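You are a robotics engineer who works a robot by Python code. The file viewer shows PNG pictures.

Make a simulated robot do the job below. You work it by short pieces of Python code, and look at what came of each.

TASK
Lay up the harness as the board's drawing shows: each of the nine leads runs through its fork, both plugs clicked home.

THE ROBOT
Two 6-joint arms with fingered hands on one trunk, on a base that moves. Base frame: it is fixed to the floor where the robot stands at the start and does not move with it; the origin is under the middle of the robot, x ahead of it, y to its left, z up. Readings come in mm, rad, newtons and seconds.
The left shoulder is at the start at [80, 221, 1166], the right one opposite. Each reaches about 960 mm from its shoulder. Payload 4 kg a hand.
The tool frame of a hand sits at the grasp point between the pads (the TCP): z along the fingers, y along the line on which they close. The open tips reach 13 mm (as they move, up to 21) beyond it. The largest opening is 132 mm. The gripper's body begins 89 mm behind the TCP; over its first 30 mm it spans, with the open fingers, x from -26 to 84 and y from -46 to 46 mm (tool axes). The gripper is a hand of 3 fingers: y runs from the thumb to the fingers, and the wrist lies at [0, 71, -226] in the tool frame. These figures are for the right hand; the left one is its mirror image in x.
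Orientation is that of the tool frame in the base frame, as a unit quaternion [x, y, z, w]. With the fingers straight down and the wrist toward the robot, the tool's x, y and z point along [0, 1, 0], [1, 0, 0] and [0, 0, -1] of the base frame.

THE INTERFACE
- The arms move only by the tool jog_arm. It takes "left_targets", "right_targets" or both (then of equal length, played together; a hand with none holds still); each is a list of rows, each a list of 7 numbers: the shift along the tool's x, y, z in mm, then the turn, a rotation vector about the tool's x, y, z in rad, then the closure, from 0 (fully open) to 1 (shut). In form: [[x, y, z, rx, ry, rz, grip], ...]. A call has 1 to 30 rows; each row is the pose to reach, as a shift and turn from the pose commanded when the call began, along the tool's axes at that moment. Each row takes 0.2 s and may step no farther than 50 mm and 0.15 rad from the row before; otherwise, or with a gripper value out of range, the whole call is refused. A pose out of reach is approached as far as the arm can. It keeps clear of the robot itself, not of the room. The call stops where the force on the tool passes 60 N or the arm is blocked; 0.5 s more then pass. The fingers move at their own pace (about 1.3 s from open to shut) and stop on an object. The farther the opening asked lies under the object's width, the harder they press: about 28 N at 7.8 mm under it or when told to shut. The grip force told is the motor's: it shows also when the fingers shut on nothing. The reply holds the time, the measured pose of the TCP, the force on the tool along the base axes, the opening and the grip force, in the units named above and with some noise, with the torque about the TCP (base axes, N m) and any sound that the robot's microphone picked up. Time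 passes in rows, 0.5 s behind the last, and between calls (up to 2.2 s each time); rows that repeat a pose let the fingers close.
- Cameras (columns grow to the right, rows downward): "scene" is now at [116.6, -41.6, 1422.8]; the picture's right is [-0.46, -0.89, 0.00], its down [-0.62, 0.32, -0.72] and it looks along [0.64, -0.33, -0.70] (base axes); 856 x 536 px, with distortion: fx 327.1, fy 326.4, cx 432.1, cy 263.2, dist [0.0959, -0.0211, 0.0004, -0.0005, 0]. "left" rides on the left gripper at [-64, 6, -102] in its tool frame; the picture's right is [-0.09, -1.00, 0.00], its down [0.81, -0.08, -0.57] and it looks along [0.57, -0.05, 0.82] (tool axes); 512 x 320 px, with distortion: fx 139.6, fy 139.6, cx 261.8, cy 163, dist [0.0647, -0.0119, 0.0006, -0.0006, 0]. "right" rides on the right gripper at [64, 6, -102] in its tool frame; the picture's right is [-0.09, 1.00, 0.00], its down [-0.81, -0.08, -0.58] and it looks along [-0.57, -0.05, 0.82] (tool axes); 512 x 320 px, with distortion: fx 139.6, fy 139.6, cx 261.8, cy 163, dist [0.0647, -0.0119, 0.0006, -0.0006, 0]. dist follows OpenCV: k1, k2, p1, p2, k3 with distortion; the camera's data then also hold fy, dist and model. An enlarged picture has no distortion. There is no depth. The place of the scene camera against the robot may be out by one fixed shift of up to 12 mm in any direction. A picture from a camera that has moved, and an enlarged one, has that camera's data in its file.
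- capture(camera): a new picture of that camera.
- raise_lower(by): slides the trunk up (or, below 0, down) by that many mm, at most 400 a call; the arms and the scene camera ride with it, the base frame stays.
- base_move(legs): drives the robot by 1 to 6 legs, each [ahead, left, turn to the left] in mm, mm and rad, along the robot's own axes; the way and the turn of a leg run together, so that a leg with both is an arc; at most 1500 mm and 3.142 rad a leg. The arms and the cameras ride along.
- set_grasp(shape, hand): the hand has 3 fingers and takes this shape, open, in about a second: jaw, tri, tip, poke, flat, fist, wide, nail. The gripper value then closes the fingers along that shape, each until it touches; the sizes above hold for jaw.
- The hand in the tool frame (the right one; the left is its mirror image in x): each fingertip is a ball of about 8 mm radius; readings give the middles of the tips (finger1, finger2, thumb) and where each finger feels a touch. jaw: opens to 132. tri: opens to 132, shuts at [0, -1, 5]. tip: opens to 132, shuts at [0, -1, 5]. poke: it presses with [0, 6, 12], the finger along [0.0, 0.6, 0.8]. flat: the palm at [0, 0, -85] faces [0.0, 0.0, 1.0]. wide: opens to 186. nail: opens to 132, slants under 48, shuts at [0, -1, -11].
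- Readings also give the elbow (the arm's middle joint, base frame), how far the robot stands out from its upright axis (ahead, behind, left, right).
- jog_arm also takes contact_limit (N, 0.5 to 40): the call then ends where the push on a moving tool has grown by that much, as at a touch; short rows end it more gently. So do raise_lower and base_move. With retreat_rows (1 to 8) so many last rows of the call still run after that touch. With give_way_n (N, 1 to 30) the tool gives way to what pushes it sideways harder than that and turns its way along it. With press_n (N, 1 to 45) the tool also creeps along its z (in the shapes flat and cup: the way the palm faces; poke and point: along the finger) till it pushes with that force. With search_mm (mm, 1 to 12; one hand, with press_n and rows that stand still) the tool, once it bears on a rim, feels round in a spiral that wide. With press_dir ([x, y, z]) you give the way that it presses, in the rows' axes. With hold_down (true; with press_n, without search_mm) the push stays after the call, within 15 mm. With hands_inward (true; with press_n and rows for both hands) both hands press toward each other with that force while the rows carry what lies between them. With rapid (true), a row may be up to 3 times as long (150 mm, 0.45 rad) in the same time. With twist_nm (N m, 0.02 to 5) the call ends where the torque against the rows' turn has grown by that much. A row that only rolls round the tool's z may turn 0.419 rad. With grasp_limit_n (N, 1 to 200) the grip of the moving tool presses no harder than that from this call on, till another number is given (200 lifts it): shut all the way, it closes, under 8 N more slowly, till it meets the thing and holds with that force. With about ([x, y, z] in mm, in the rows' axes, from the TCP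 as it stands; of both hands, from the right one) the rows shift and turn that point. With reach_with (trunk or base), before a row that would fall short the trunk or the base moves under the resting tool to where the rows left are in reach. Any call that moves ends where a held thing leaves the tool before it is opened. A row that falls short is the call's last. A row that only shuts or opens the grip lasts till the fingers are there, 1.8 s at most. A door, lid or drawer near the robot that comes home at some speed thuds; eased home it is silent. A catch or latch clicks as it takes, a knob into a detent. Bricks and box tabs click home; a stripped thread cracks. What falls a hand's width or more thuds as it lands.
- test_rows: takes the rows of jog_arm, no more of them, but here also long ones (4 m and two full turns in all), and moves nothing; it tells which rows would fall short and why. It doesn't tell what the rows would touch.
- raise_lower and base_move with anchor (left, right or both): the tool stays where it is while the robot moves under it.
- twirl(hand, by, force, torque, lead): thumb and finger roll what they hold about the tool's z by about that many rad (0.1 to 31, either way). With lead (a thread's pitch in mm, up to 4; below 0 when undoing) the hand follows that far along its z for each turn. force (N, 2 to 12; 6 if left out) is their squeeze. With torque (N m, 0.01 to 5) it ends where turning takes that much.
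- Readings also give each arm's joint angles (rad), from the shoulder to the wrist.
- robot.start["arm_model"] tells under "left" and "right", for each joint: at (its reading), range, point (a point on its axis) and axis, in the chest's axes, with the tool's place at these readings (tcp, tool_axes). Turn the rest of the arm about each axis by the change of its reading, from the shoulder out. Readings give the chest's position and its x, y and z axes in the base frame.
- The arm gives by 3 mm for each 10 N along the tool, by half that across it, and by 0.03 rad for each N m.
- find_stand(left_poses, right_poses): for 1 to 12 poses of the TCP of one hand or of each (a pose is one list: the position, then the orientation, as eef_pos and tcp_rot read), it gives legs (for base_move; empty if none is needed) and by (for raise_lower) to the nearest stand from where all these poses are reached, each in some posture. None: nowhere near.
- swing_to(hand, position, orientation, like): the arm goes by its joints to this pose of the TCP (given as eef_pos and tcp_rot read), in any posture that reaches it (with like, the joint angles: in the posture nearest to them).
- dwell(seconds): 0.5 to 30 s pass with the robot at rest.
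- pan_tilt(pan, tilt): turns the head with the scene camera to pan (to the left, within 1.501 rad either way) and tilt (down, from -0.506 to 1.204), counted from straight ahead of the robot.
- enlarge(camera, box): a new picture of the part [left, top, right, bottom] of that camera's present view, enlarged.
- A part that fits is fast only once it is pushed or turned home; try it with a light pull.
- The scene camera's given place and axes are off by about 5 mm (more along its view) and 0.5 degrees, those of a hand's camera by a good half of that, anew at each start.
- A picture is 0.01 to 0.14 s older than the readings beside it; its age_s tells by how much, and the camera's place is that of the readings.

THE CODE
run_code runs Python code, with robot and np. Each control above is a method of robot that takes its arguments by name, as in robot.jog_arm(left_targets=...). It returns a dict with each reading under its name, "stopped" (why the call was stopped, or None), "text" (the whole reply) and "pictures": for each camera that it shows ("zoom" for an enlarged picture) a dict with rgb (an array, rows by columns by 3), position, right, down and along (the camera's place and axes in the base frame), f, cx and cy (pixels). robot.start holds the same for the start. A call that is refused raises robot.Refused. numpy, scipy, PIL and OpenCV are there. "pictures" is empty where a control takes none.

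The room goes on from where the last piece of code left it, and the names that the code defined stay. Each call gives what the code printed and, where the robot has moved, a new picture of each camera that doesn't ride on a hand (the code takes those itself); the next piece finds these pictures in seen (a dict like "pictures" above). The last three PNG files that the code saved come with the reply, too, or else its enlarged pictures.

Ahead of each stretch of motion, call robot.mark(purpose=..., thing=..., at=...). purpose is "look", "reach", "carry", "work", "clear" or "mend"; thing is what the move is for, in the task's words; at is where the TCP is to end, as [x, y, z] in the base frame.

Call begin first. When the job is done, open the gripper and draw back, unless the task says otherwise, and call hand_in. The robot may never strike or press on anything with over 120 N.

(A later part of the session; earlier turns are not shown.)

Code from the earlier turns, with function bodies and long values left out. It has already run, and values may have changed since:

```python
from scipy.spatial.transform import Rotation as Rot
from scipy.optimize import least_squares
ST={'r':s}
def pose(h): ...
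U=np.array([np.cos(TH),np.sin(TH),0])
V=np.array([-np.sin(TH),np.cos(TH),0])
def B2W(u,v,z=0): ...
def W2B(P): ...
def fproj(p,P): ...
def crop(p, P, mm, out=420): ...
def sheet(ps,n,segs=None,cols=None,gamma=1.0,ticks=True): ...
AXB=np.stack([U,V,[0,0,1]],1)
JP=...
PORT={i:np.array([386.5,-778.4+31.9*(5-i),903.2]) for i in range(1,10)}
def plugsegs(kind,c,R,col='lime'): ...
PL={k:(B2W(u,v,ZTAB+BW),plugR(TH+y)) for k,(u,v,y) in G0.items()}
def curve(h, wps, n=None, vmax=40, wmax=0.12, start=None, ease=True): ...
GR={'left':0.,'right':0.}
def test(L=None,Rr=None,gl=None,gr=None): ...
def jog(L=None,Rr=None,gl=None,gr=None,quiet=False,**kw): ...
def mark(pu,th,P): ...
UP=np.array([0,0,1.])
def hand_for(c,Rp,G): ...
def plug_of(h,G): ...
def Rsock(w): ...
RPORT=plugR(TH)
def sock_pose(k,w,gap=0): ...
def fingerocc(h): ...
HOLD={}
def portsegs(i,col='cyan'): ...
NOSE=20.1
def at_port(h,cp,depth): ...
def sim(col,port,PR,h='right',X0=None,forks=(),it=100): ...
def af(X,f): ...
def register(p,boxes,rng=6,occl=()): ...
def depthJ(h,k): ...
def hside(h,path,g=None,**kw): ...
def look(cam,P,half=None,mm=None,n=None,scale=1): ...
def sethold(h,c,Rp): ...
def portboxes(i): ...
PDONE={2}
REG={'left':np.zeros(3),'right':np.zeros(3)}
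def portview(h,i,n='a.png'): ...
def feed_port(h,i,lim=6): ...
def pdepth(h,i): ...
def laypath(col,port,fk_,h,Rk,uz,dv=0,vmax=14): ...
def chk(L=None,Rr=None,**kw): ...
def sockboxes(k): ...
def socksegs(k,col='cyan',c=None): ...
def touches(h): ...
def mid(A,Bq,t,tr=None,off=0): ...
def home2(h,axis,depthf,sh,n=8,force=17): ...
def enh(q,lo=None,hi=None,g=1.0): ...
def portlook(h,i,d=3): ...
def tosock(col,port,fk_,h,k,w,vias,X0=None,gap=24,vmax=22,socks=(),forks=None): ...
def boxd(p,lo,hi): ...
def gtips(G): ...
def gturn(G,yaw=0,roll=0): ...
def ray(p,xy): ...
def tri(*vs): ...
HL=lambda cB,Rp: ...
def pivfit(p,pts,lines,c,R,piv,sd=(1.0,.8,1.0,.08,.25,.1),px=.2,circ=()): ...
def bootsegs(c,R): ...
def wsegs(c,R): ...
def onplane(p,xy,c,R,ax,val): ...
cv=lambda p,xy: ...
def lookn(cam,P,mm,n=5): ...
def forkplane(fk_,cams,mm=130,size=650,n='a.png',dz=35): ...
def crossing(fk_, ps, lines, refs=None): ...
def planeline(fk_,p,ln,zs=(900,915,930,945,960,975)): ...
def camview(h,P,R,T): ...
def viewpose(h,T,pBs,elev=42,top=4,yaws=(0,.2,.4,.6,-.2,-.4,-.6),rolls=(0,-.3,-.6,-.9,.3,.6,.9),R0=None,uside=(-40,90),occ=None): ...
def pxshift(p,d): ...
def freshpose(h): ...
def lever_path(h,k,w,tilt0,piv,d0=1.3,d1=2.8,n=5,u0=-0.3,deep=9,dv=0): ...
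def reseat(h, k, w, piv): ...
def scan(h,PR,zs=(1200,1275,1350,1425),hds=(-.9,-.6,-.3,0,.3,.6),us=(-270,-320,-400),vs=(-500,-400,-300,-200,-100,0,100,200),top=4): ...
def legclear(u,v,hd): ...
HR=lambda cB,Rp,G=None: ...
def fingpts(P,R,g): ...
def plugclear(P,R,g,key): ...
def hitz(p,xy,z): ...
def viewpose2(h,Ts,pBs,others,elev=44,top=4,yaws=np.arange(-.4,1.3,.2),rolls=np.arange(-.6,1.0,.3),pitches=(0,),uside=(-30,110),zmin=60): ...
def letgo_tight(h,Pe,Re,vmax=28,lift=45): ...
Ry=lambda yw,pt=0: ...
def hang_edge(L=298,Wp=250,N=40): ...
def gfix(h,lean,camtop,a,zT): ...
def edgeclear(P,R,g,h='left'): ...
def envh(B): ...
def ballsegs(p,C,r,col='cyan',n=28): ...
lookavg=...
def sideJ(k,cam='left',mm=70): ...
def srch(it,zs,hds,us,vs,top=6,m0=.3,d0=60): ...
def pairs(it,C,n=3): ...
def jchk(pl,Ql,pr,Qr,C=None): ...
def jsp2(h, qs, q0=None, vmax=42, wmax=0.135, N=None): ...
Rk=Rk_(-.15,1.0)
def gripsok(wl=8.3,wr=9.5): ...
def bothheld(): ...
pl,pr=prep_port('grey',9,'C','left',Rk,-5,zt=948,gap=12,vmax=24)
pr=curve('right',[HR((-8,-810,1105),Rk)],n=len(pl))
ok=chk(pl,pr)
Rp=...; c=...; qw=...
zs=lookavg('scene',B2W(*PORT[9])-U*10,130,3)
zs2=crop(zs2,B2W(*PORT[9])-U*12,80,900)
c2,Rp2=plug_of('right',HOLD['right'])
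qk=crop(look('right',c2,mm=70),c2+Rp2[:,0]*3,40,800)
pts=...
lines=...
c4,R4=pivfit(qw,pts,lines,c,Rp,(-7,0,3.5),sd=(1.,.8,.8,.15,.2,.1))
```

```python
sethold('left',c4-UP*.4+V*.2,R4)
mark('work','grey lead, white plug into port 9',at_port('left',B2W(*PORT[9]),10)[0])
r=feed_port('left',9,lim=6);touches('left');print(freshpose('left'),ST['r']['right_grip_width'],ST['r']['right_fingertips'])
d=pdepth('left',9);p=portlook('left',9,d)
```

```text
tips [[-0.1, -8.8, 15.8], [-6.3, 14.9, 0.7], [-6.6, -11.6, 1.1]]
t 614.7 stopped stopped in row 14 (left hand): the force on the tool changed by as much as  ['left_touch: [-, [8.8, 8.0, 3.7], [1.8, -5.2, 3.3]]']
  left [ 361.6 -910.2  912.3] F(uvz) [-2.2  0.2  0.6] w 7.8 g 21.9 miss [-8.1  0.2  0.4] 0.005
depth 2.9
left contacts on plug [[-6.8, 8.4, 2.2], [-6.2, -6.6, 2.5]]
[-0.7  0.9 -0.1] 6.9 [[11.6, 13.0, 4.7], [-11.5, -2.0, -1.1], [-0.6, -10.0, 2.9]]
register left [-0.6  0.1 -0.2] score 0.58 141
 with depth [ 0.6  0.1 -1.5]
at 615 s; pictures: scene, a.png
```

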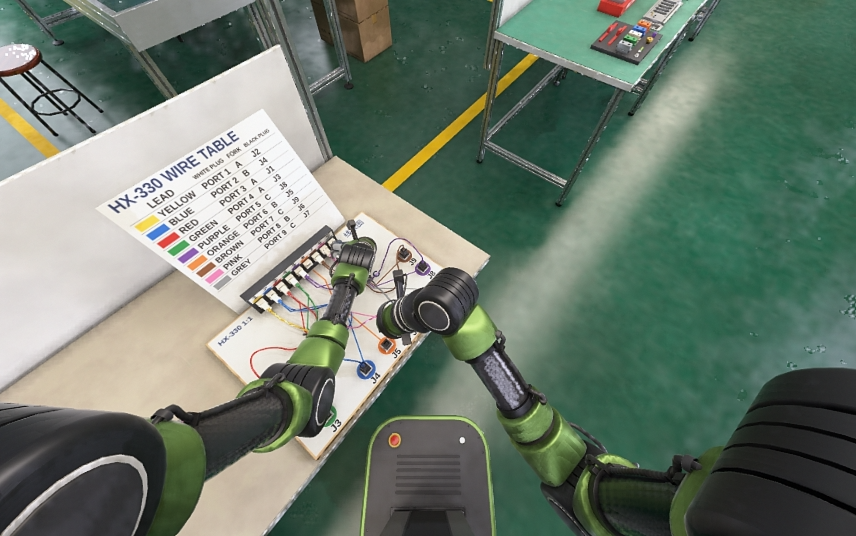

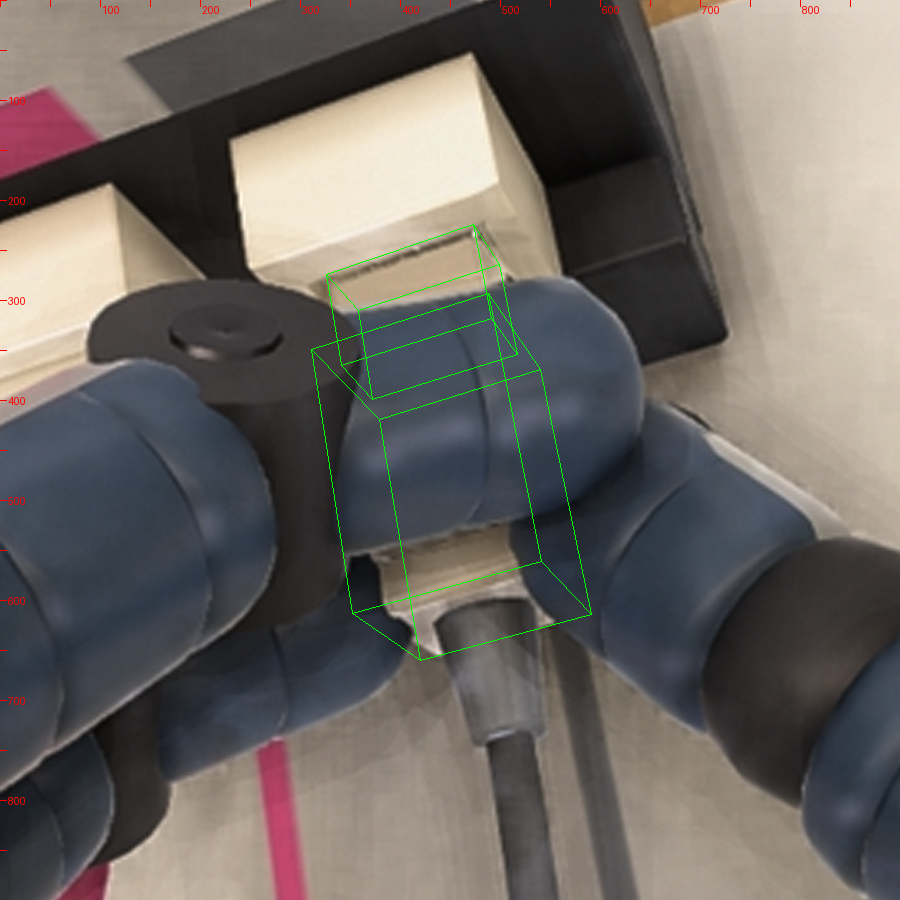

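```python
ok=home2('left',U,lambda:round(pdepth('left',9),1),-UP*.6,n=8,force=18);print(ok,freshpose('left'),ST['r']['right_grip_width'],ST['r']['right_fingertips'])
p=portlook('left',9,9.1)
c2,Rp2=plug_of('right',HOLD['right']);qk=crop(look('right',c2,mm=70),c2+Rp2[:,0]*3,40,800);sheet([enh(qk,g=.55)],'b.png',plugsegs('k',c2,Rp2))
```

```text
t 617.1 stopped  ['left_mean force: [-10.42, 1.25, 2.74]', 'left_touch: [-, [9.3, 9.0, 3.3], [1.5, -6.3, 2.4]]', 'heard: snap']
  left [ 368.2 -910.5  913.5] F(uvz) [-13.1  -1.7   4.4] w 8.5 g 22.0 miss [ 7.3 -1.2  1.9] 0.002
depth 9.1
t 618.2 stopped  ['left_mean force: [2.71, -1.39, 1.43]', 'left_touch: [-, [8.6, 8.3, 4.1], [2.0, -5.3, 3.2]]']
  left [ 368.5 -910.4  912.7] F(uvz) [ 4.  -0.   0.4] w 8.4 g 22.1 miss [10.8  0.  -0.8] 0.006
pull 2.9 N depth 9.4
True [ 0.   1.  -1.7] 6.8 [[11.6, 13.0, 4.7], [-11.5, -2.0, -1.1], [-0.6, -10.0, 2.9]]
register left [-0.1 -0.5 -0.2] score 0.66 59
 with depth [ 0.6 -0.3 -0.4]
at 618 s; pictures: scene, a.png, b.png
```

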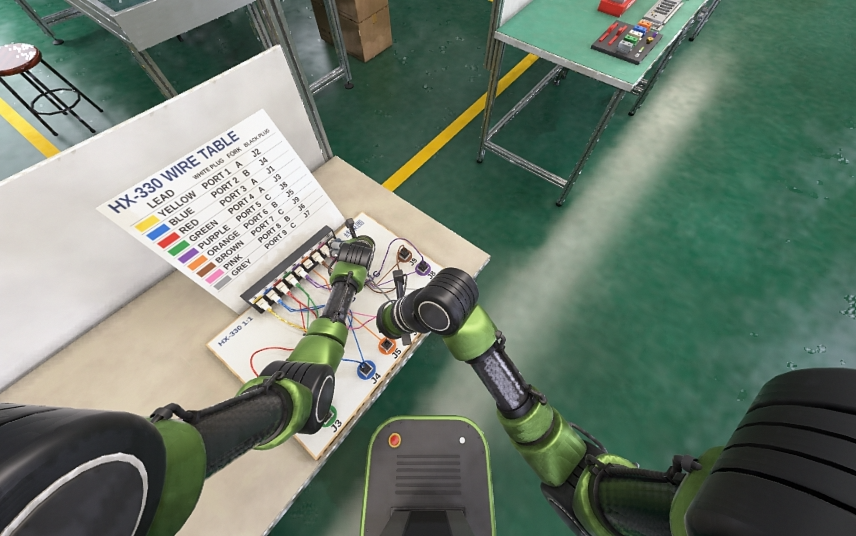

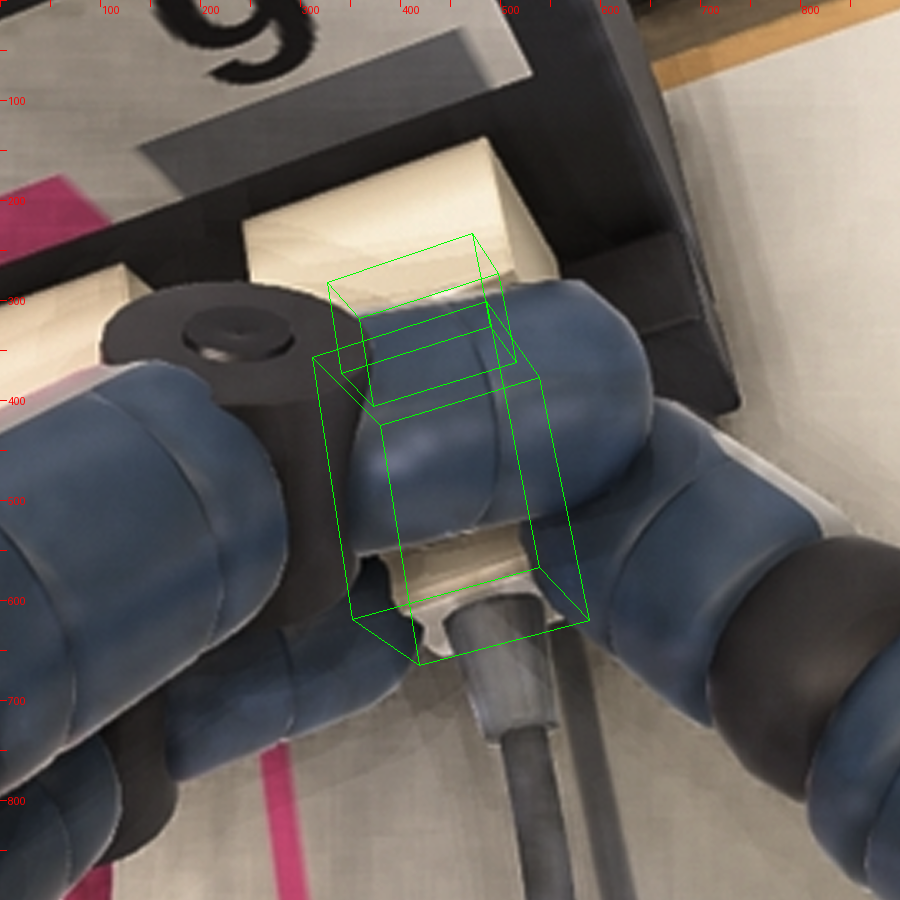

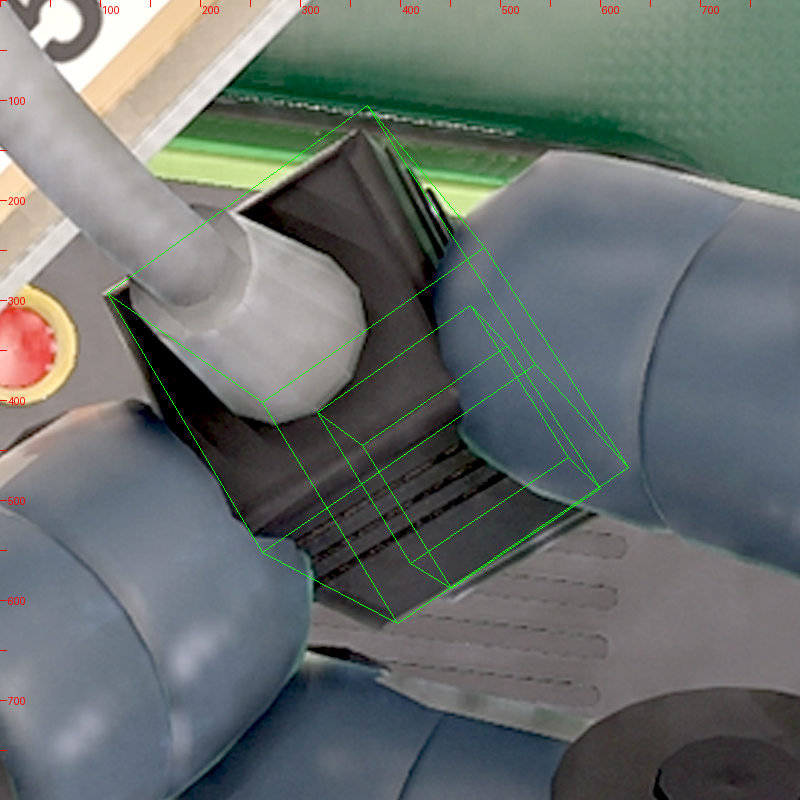

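```python
PDONE.add(9) if isinstance(PDONE,set) else PDONE.append(9)
h='right';c2,Rp2=plug_of(h,HOLD[h]);qk=crop(lookavg('right',c2,70,3),c2+Rp2[:,0]*3,40,900);sheet([enh(qk,g=.45)],'b.png')
wp=laypath('grey',9,'C','right',Rk,[(-15,925),(-22,900),(-25,885)])
others=[pose('right'),wp[-1],hand_for(*sock_pose('J7',-U,10),HOLD['right'])]
VP=viewpose2('left',[B2W(*JP['J7'])+UP*8,B2W(227,-883.6,900)],[(u,v,z) for u in(120,180,240) for v in(-620,-680,-740) for z in(1040,1080)],others,elev=44,top=6,yaws=np.arange(-.2,1.1,.2),rolls=np.arange(-.9,1.0,.3),pitches=(0,-.3),uside=(-60,130),zmin=110)
```

```text
[ -15. -814. 1065.] ((0.1, 925.0, 15.0), 82)
  [ -22. -805. 1023.] ((0.0, 900.0, 16.0), -9)
  [ -25. -800.  994.] ((0.1, 885.0, 17.0), -44)
(np.float64(2.61), (180, -740, 1040), np.float64(0.2), np.float64(0.3), 0, [135.0, -740.0, 1152.0], [([452.0, 233.0], 44, 368), ([337.0, 145.0], 56, 304)], np.float64(0.4), 30)
(np.float64(2.72), (180, -740, 1040), np.float64(0.4), np.float64(0.3), 0, [136.0, -731.0, 1152.0], [([443.0, 195.0], 43, 375), ([325.0, 134.0], 55, 308)], np.float64(0.28), 49)
(np.float64(3.15), (120, -680, 1040), np.float64(0.4), np.float64(0.3), 0, [76.0, -671.0, 1152.0], [([444.0, 150.0], 38, 411), ([336.0, 101.0], 44, 363)], np.float64(0.26), 46)
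(np.float64(3.3), (120, -680, 1080), np.float64(0.4), np.float64(0.3), 0, [76.0, -671.0, 1192.0], [([422.0, 158.0], 42, 437), ([329.0, 114.0], 48, 392)], np.float64(0.18), 53)
(np.float64(3.61), (120, -680, 1080), np.float64(0.6), np.float64(-0.0), -0.3, [42.0, -660.0, 1170.0], [([441.0, 119.0], 39, 430), ([321.0, 123.0], 43, 396)], np.float64(0.18), 65)
(np.float64(3.61), (120, -680, 1080), np.float64(0.6), np.float64(0.3), -0.3, [53.0, -645.0, 1174.0], [([401.0, 162.0], 38, 445), ([309.0, 138.0], 43, 403)], np.float64(0.18), 63)
at 618 s; pictures: b.png
```

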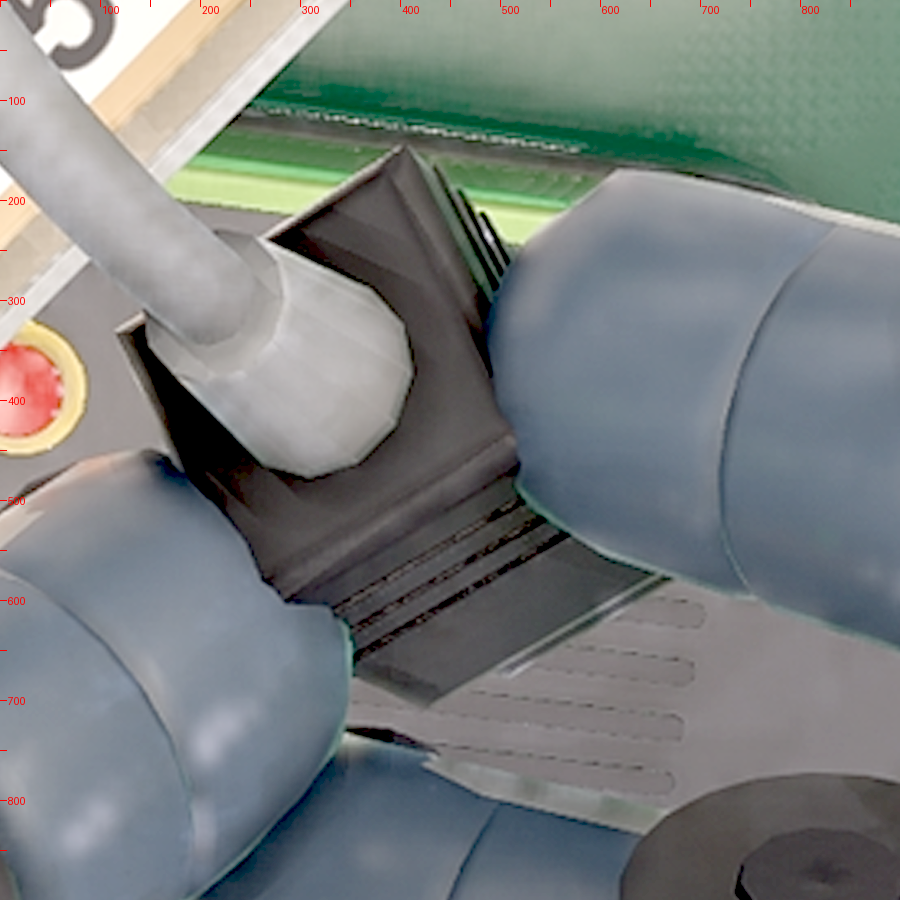

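```python
pts=[((-10,-7.25,-7.25),(116,331)),((-10,7.25,-7.25),(405,143)),((11,-7.25,7.25),(430,706)),((19.8,-5,5),(510,676))]
lines=[((-10,-7,7.25),(-10,7,7.25),[(305,601),(518,467)]),((11,-7,7.25),(11,7,7.25),[(650,577)]),((19.8,-5,5),(19.8,5,5),[(670,579)]),((-10,-7.25,-7),(-10,-7.25,7),[(178,465)]),((-10,-7.25,7.25),(11,-7.25,7.25),[(354,670)])]
print(freshpose('right'));c2,Rp2=plug_of(h,HOLD[h])
c3,R3=pivfit(qk,pts,lines,c2,Rp2,(-4,0,4),sd=(1,1.5,1.5,.15,.15,.15));sethold('right',c3,R3);touches('right')
wp=laypath('grey',9,'C','right',Rk,[(-13,936)])
P,R=pose('left');P=P-U*2.0;Pe,Re=VP[2]
S=(P-U*13+UP*5,R)
pl=[(P,R),(P-U*1-V*.3,R),(P-U*6+UP*1.5-V*.3,R),S]+curve('left',[(P+UP*40-U*26+V*4,R),mid((P,R),(Pe,Re),.5,.45,UP*40+U*20),(Pe,Re)],vmax=30,start=S)
gl_=[.92,.89,.885,.88,.87]+[.835]*(len(pl)-5)
pr=[pose('right')]*3+curve('right',[wp[0]],n=len(pl)-3)
Hsave=HOLD.pop('left');GR['left']=.835
if chk(pl,pr) and test(pl,pr,gl_,1):
    mark('clear','grey lead, white plug',Pe);r=jog(pl,pr,gl_,1)
    ps=forkplane('C',('scene','left'),mm=150,size=800)
    sheet([crop(look('scene',B2W(200,-880,950),mm=620),B2W(200,-880,950),520,1000)],'c.png')
```

```text
[0.3 1.3 0.6]
pivot shift [ 0.5  0.1 -0.5] turn [0.07, -0.041, 0.043] sd [0.68 0.18 0.27 0.01 0.01 0.01] res [-0.1  0.1  0.1 -0.1  0.1  0.1 -0.1 -0.1  0.1 -0.  -0.1  0.   0.  -0.1]
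tips [[-4.2, 11.5, 3.4], [2.7, -12.9, 15.4], [-4.2, -14.6, 3.2]]
right contacts on plug [[-4.0, 6.5, 3.5], [-4.8, -8.5, 3.5]]
  [ -13. -819. 1081.] ((-0.0, 936.4, 15.0), 152)
left 18 rows; joint margin 0.24@11 jump 0.33 clear tips 23@0 fingers 37 body 64 cam 123 arm 182 q_end [-0.45 -0.88  0.    2.26 -0.34 -0.41  2.28]
right 18 rows; joint margin 0.27@0 jump 0.01 clear tips 209@17 fingers 244 body 301 cam 317 arm 1115 q_end [-0.63 -0.21  0.    2.26  0.6  -1.52  1.99]
arm-arm 54@6
right plug clearance min 214@16 end 222
test: every row is in reach
t 622.4 stopped  ['right_touch: [[9.2, 9.1, 4.5], -, [1.8, -5.4, 3.3]]']
  left [ 116.4 -678.3 1040. ] F(uvz) [-0.3  0.5  0.3] w 22.5 g 0.0 miss [-3.6  1.7  0. ] 0.003
  right [ -19.7 -813.4 1088.5] F(uvz) [ 1.  -0.5  0. ] w 6.8 g 22.1 miss [-2.2 -1.  -0. ] 0.008
at 623 s; pictures: scene, a.png, c.png
```

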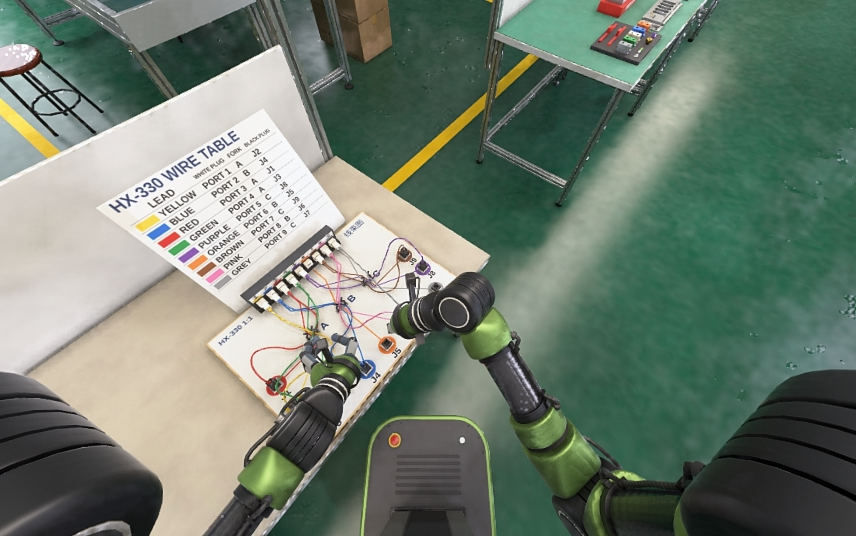

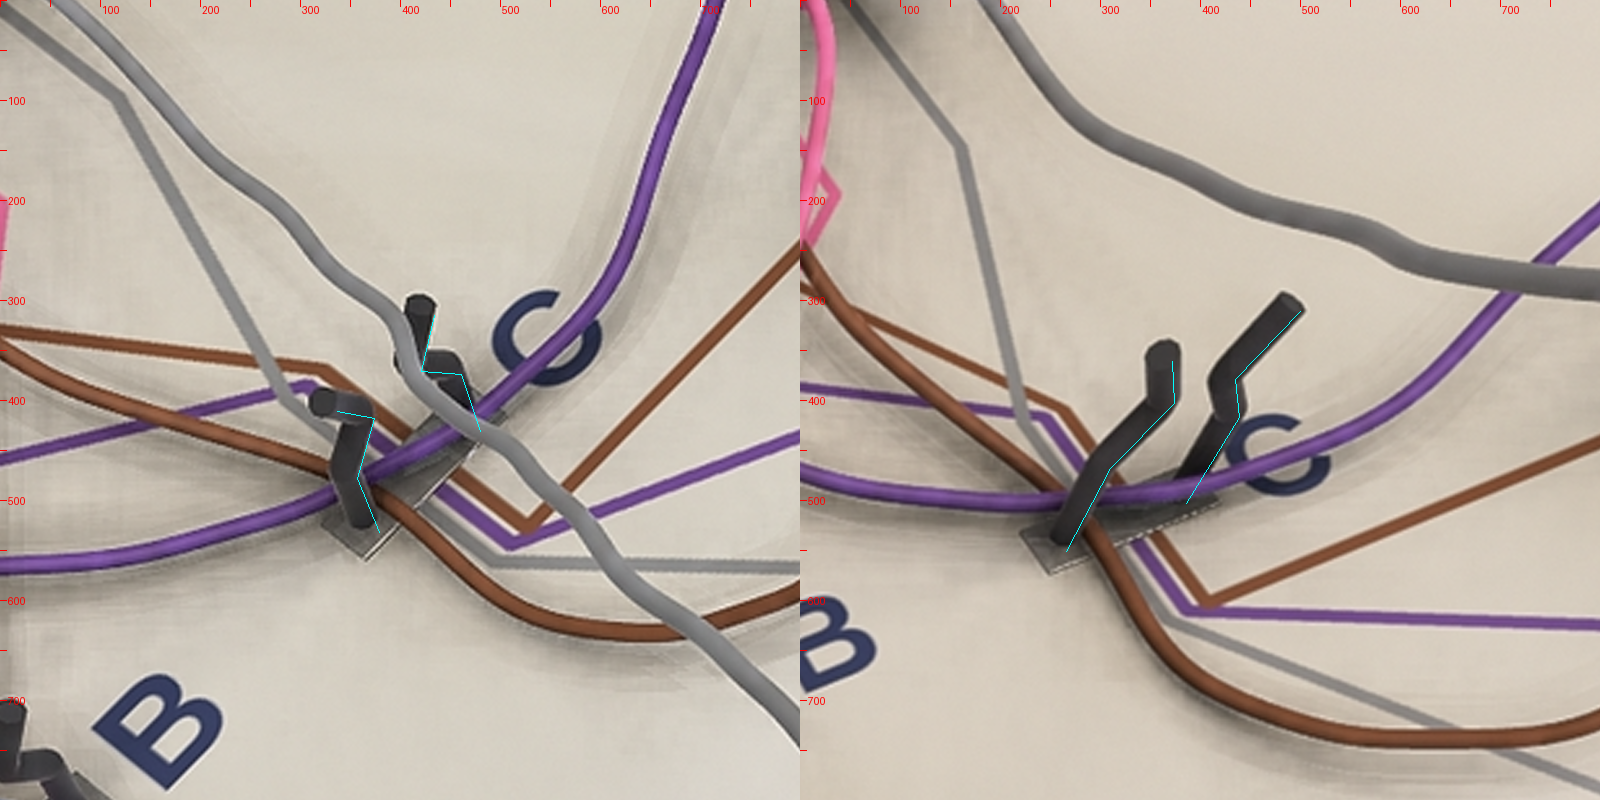

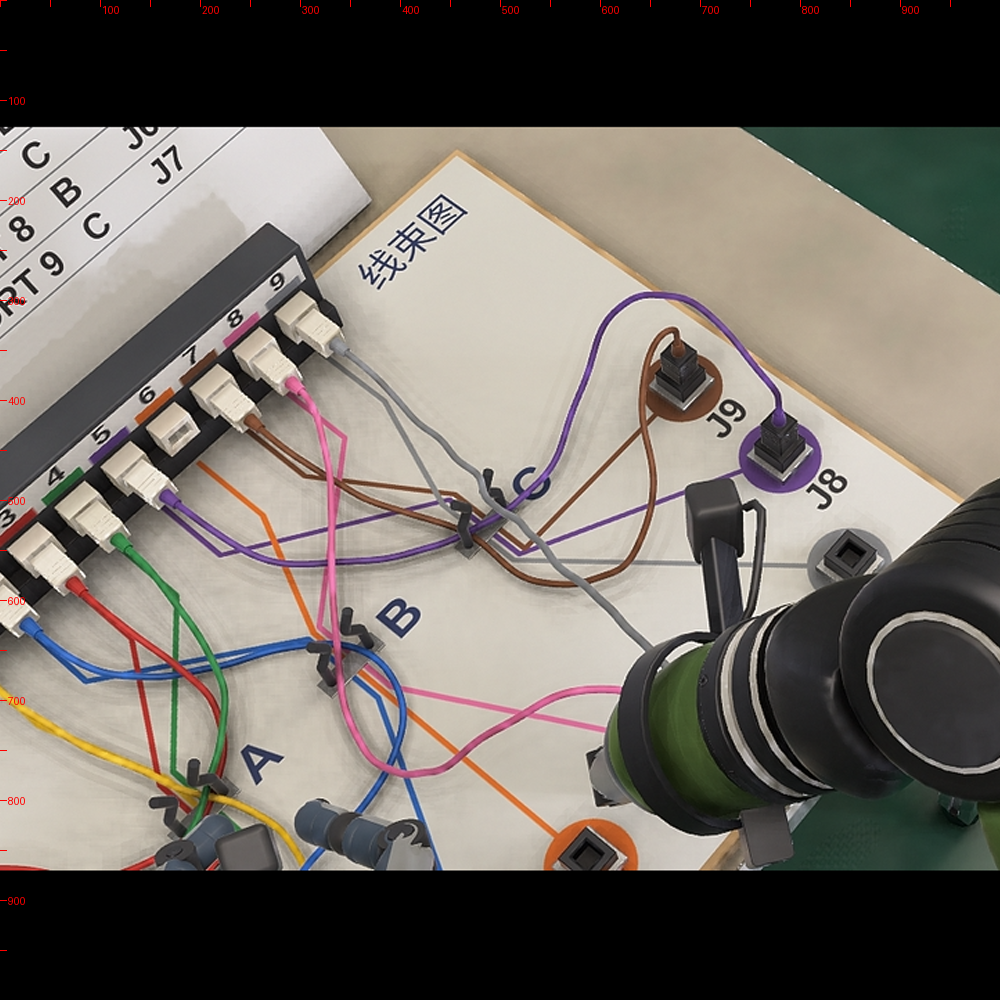

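```python
crossing('C',ps,[((300,232),(400,330)),((400,182),(560,230))],refs=[((321,402),(420,305)),((363,352),(490,303))])
wp=laypath('grey',9,'C','right',Rk,[(-15,920),(-22,900),(-25,885)])
X=sim('grey',9,pose('right'),'right',None,(),it=400);print(af(X,'C'))
```

```text
dv -2.0 z 940.8 slant 14 slope 32 plane angle 54
  [ -15. -813. 1059.] ((-0.1, 920.0, 15.0), 54)
  [ -22. -805. 1023.] ((0.1, 900.0, 16.0), -9)
  [ -25. -800.  994.] ((0.0, 885.0, 17.0), -44)
(-0.0, 938.2, 15.0)
at 623 s; pictures: none, as the robot has not moved
```

```python
wp=laypath('grey',9,'C','right',Rk,[(-15,920),(-22,900),(-25,886)],dv=1.5)
pr=curve('right',wp,vmax=14)
if chk(None,pr):
    mark('work','grey lead into fork C',pr[-1][0]);r=jog(None,pr,None,1)
    ps=forkplane('C',('scene','left'),mm=130,size=800)
```

```text
[ -15. -808. 1057.] ((1.5, 920.0, 16.0), 58)
  [ -22. -800. 1021.] ((1.5, 900.0, 17.0), -5)
  [ -25. -795.  994.] ((1.4, 886.0, 18.0), -38)
right 7 rows; joint margin 0.32@0 jump 0.05 clear tips 140@5 fingers 169 body 247 cam 236 arm 1119 q_end [-0.7  -0.31  0.    2.08  0.59 -1.25  1.89]
arm-arm 51@6
right plug clearance min 188@2 end 975
t 625.2 stopped  ['right_touch: [[9.0, 9.1, 4.1], -, [2.6, -4.5, 2.3]]']
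  right [ -28.8 -788.5 1000.4] F(uvz) [ 0.2 -0.9 -0.4] w 6.8 g 21.8 miss [ 0.7  0.4 -1.4] 0.008
at 625 s; pictures: scene, a.png
```

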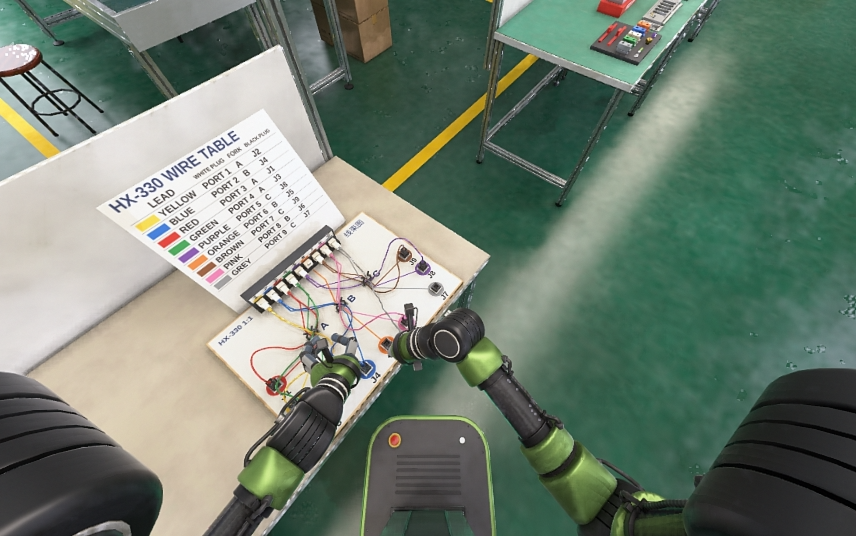

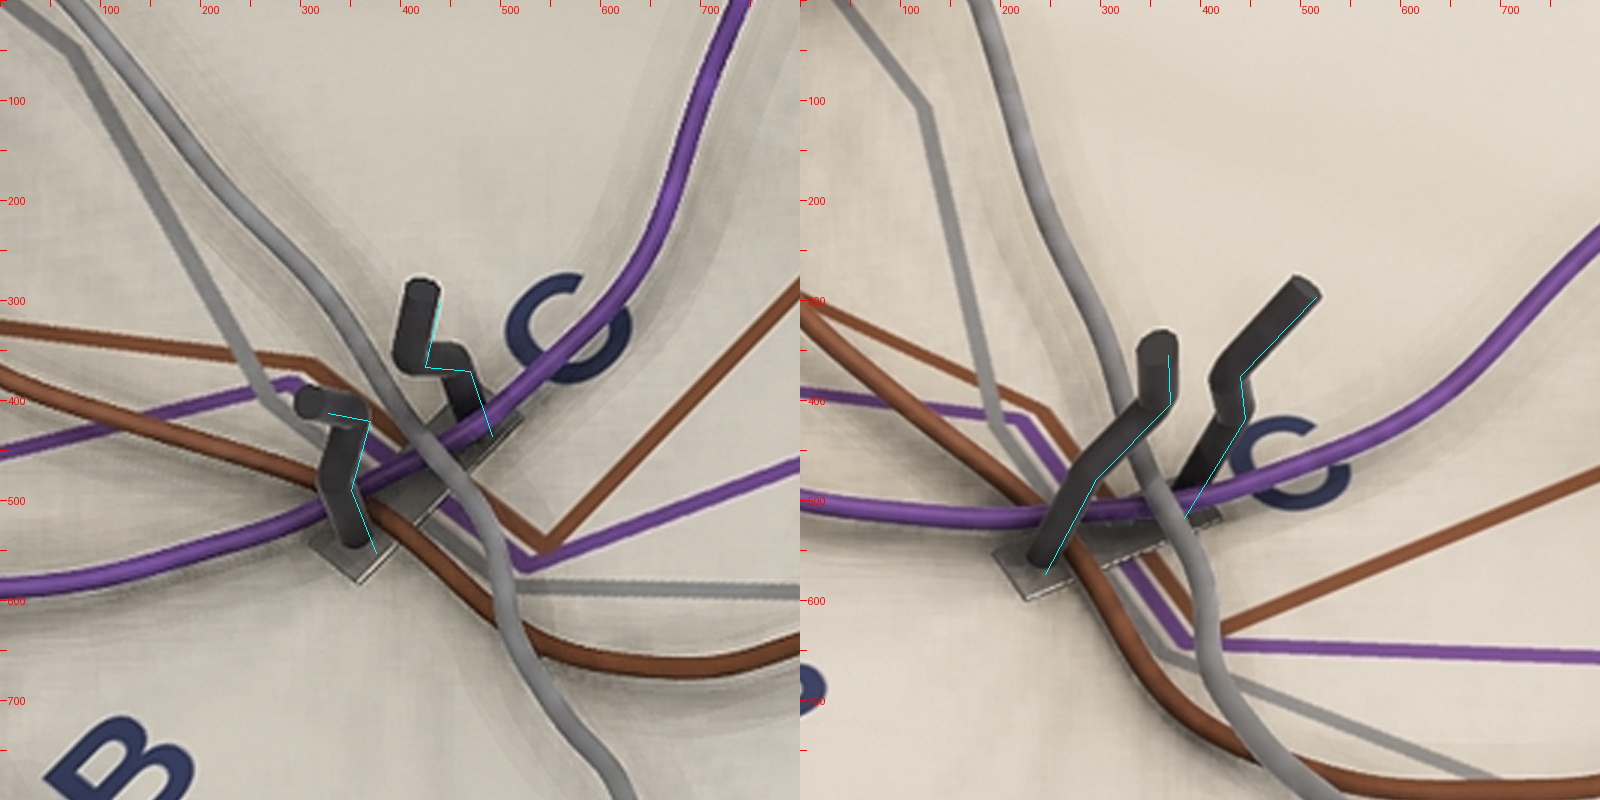

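```python
path,X=tosock('grey',9,'C','right','J7',-U,[(-22,-850,996,.1),(-12,-915,985,.3),(18,-965,958,.65)],gap=22,vmax=20,socks=('J6','J8'))
ok=chk(None,path) and test(None,path,None,1)
PL['j8']=(B2W(*JP['J8'])+UP*11,Rsock(-U));print(min(plugclear(*x,.94,'j8') for x in path))
```

```text
[ -22. -850.  996.] (-9.5, 877.4, 9.0) ten -95 {'J6': (5, 128), 'J8': (144, 20)}
[ -12. -915.  985.] (-9.5, 872.9, 5.0) ten -179 {'J6': (53, 127), 'J8': (124, 94)}
[  18. -965.  958.] (-1.0, 872.9, 12.0) ten -177 {'J6': (60, 89), 'J8': (110, 118)}
[  52. -993.  922.] (5.0, 873.0, 14.0) ten -158 {'J6': (55, 62), 'J8': (81, 54)}
[[354, -906, 903], [319, -902, 896], [285, -895, 885], [251, -885, 876], [216, -876, 873], [181, -869, 879], [148, -868, 895], [121, -874, 918], [100, -888, 943], [83, -911, 966], [69, -941, 979], [58, -974, 972], [52, -993, 944]]
right 13 rows; joint margin 0.27@9 jump 0.13 clear tips 39@12 fingers 59 body 114 cam 149 arm 1038 q_end [-0.06 -0.01  0.    1.34  1.27 -1.34  0.61]
arm-arm 61@0
right plug clearance min 11@12 end 11
test: every row is in reach
63.4
at 625 s; pictures: scene
```

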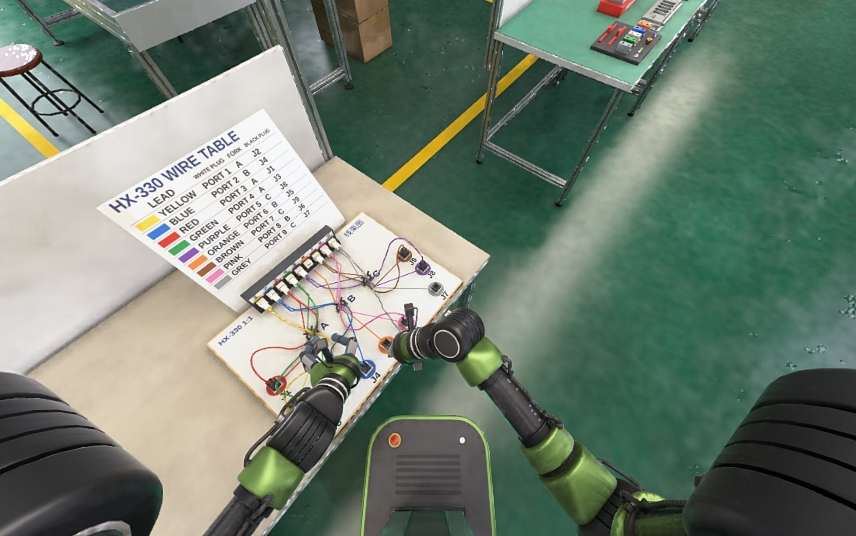

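```python
mark('carry','grey lead, black plug to J7',path[-1][0]);r=hside(h,path,1.0);print(freshpose(h));touches(h);print(depthJ(h,'J7'))
cs=B2W(*JP['J7']);c,Rp=plug_of(h,HOLD[h]);oc=fingerocc(h)+[(c,10),(c+Rp[:,0]*15,6.5)]
qk=crop(lookavg('right',c+Rp[:,0]*8,90,3),c+Rp[:,0]*8,48,1000)
zl=register(lookavg('left',cs+UP*12,130,3),sockboxes('J7'),rng=6,occl=oc);ql=crop(zl,cs+UP*14,80,800)
zs=register(lookavg('scene',cs+UP*12,130,3),sockboxes('J7'),rng=6,occl=oc);qs=crop(zs,cs+UP*14,80,800)
sheet([enh(qk,g=.5)],'a.png');sheet([enh(qk,g=.5)],'b.png',plugsegs('k',c,Rp)+socksegs('J7'));sheet([enh(ql,g=.55),enh(qs,g=.55)],'c.png',plugsegs('k',c,Rp)+socksegs('J7'))
```

```text
t 628.4 stopped  ['right_touch: [[8.2, 9.1, 4.3], -, [2.2, -4.8, 2.8]]']
  right [  44.9 -988.1  927.7] F(uvz) [-0.6 -0.5 -0.7] w 6.8 g 22.2 miss [ 1.2 -0.6  1.7] 0.004
[ 0.9 -1.1  0.8]
right contacts on plug [[-3.4, 6.5, 4.2], [-4.5, -8.7, 3.6]]
[ -2.2   1.6 -15.4]
register left [-1.6 -0.5 -0.5] score 0.69 235
register: hidden
at 628 s; pictures: scene, a.png, b.png, c.png
```

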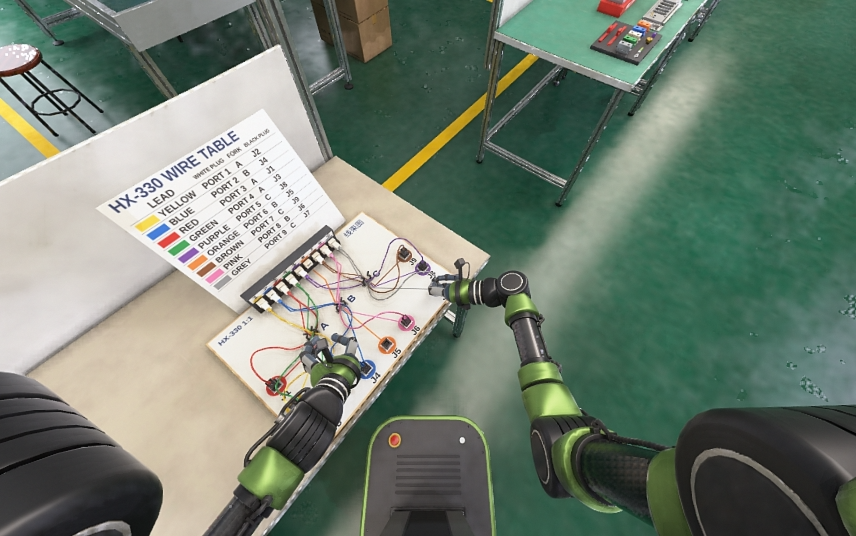

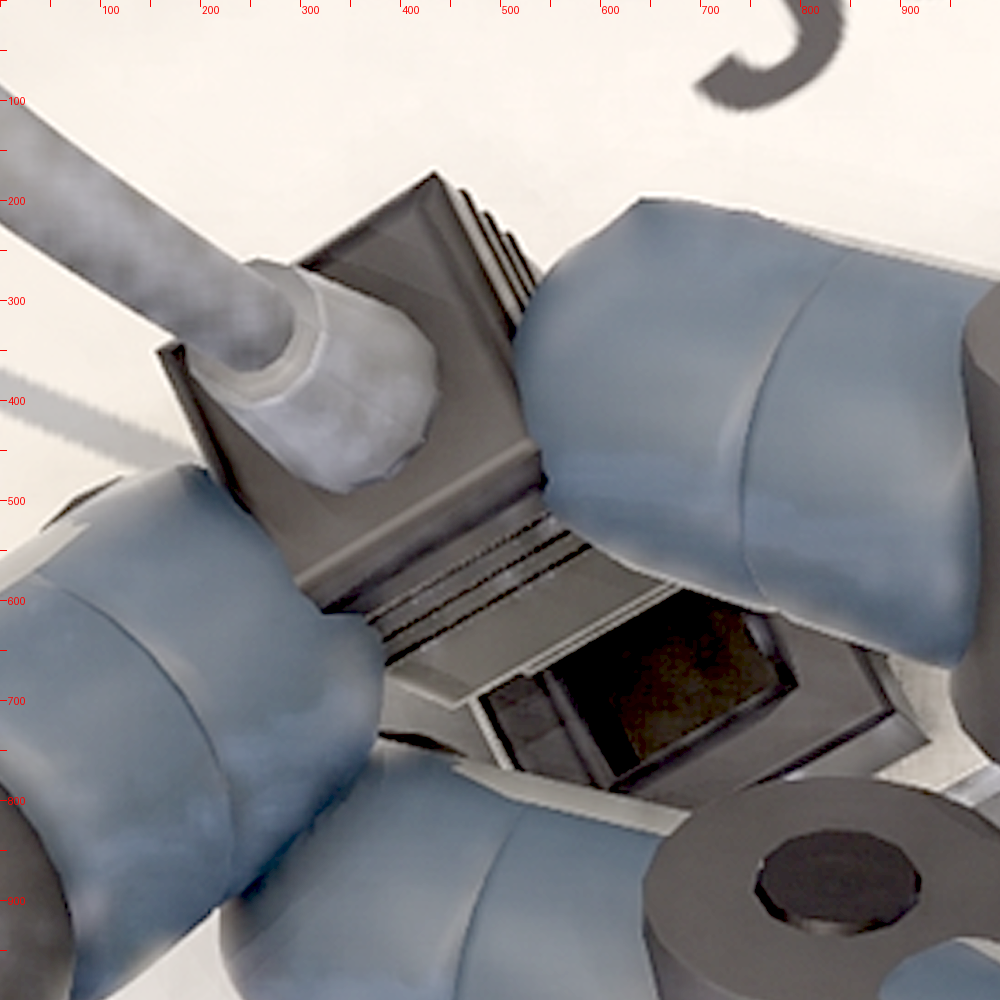

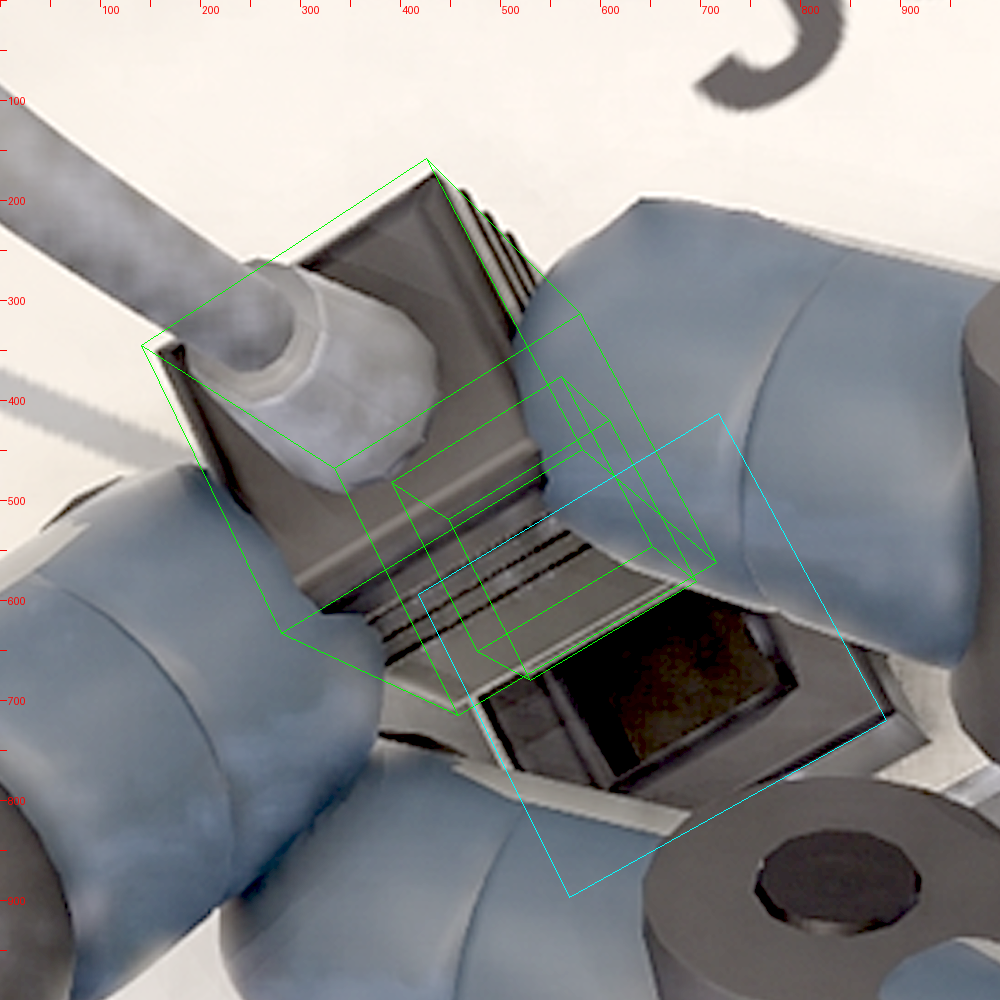

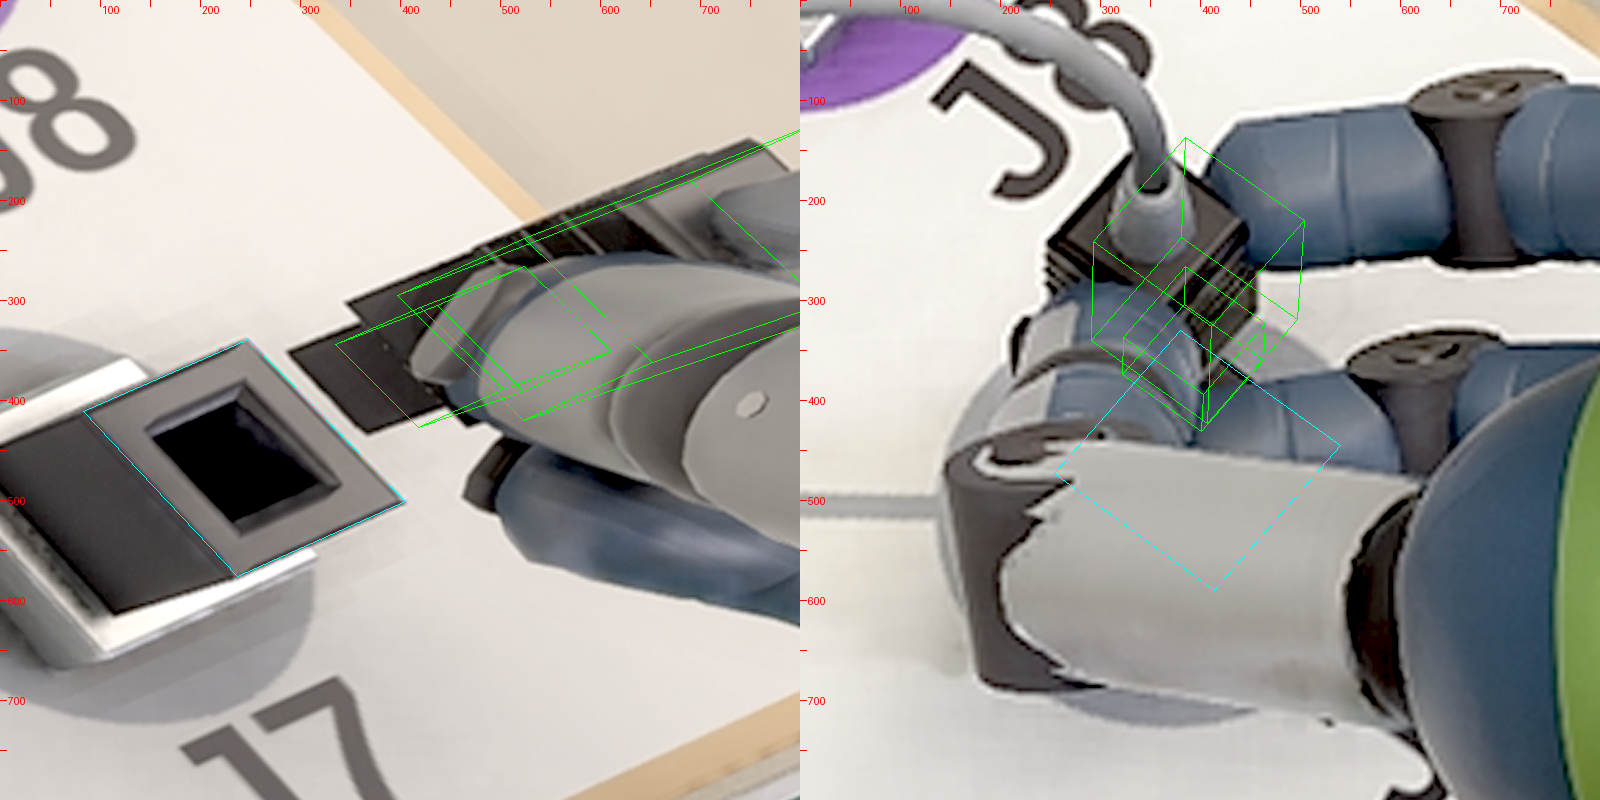

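```python
def jointfit(k,qk,ptsR,linesR,sockR,socklinesR,ql,ptsL,c,Rp,sdp=(1.5,1,1,.12,.12,.12)):
    cs=B2W(*JP[k]);kR=qk['f']/((c-qk['position'])@qk['along']);kL=ql['f']/((c-ql['position'])@ql['along']) if ql else 1
    def ln(p,A,B_,xys,k_):
        a,b=fproj(p,np.array([A,B_]));t=(b-a)/np.linalg.norm(b-a);return [(t[0]*(w[1]-a[1])-t[1]*(w[0]-a[0]))/k_/.2 for w in xys]
    def mk(x): return c+Rp@x[:3],Rp@Rot.from_rotvec(x[3:6]).as_matrix(),AXB@x[6:9]
    def res(x):
        cc,RR,d=mk(x);o=[];S=lambda m:cs+d+AXB@np.array(m,float);M=lambda m:cc+RR@np.array(m,float)
        for m,xy in ptsR:o+=list((fproj(qk,M(m))[0]-xy)/kR/.2)
        for a,b,xys in linesR:o+=ln(qk,M(a),M(b),xys,kR)
        for m,xy in sockR:o+=list((fproj(qk,S(m))[0]-xy)/kR/.2)
        for a,b,xys in socklinesR:o+=ln(qk,S(a),S(b),xys,kR)
        for m,xy in ptsL:o+=list((fproj(ql,M(m)-d)[0]-xy)/kL/.35)
        return np.r_[o,x[:6]/np.array(sdp),x[6:]/2.]
    so=least_squares(res,np.zeros(9),loss='soft_l1',f_scale=2);x=so.x;cc,RR,d=mk(x)
    print('plug',x[:3].round(1),x[3:6].round(3).tolist(),'socket off',x[6:].round(1),'res',(so.fun[:-9]*.2).round(1));print('nose from mouth',(AXB.T@(cc+RR[:,0]*NOSE-cs-d)).round(1),'tilt',Rot.from_matrix(Rsock(-U).T@RR).as_rotvec().round(3).tolist());return cc,RR,d
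ptsR=[((-10,-7.25,-7.25),(156,351)),((-10,7.25,-7.25),(436,171)),((11,-7.25,7.25),(452,709)),((19.8,-5,5),(530,676))]
linesR=[((-10,-7,7.25),(-10,7,7.25),[(322,606),(540,474)]),((11,-7,7.25),(11,7,7.25),[(670,582)]),((19.8,-5,5),(19.8,5,5),[(686,586)]),((-10,-7.25,-7),(-10,-7.25,7),[(210,468)]),((-10,-7.25,7.25),(11,-7.25,7.25),[(385,678)])]
sockR=[((-10.3,-10.3,0),(893,710))];socklinesR=[((10,10.3,0),(-10,10.3,0),[(478,697),(515,768)]),((-10.3,10,0),(-10.3,-10,0),[(762,783)]),((10,-10.3,0),(-10,-10.3,0),[(862,652)])]
ptsL=[((19.8,-5,-5),(287,352)),((19.8,-5,5),(368,434)),((11,-7.25,-7.25),(345,302)),((11,-7.25,7.25),(468,428)),((-10,7.25,-7.25),(750,139))]
cc,RR,dS=jointfit('J7',qk,ptsR,linesR,sockR,socklinesR,ql,ptsL,c,Rp)
sheet([enh(ql,g=.55)],'c.png',plugsegs('k',cc-dS,RR)+socksegs('J7'));sheet([enh(qk,g=.5)],'b.png',plugsegs('k',cc,RR)+socksegs('J7',c=cs+dS))
```

```text
plug [ 1.9 -0.5 -1. ] [0.018, -0.008, 0.008] socket off [ 0.  -0.7  0.9] res [-0.1 -0.1 -0.2  0.   0.1 -0.1 -0.   0.  -0.  -0.1 -0.  -0.   0.   0.1  0.1  0.1  0.  -0.1 -0.1 -0.  -0.1  0.1 -0.2  0.2  0.1  0.1  0.  -0.   0.1 -0.1]
nose from mouth [ 3.  -0.7 12.6] tilt [0.014, -0.008, 0.008]
at 628 s; pictures: c.png, b.png
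```

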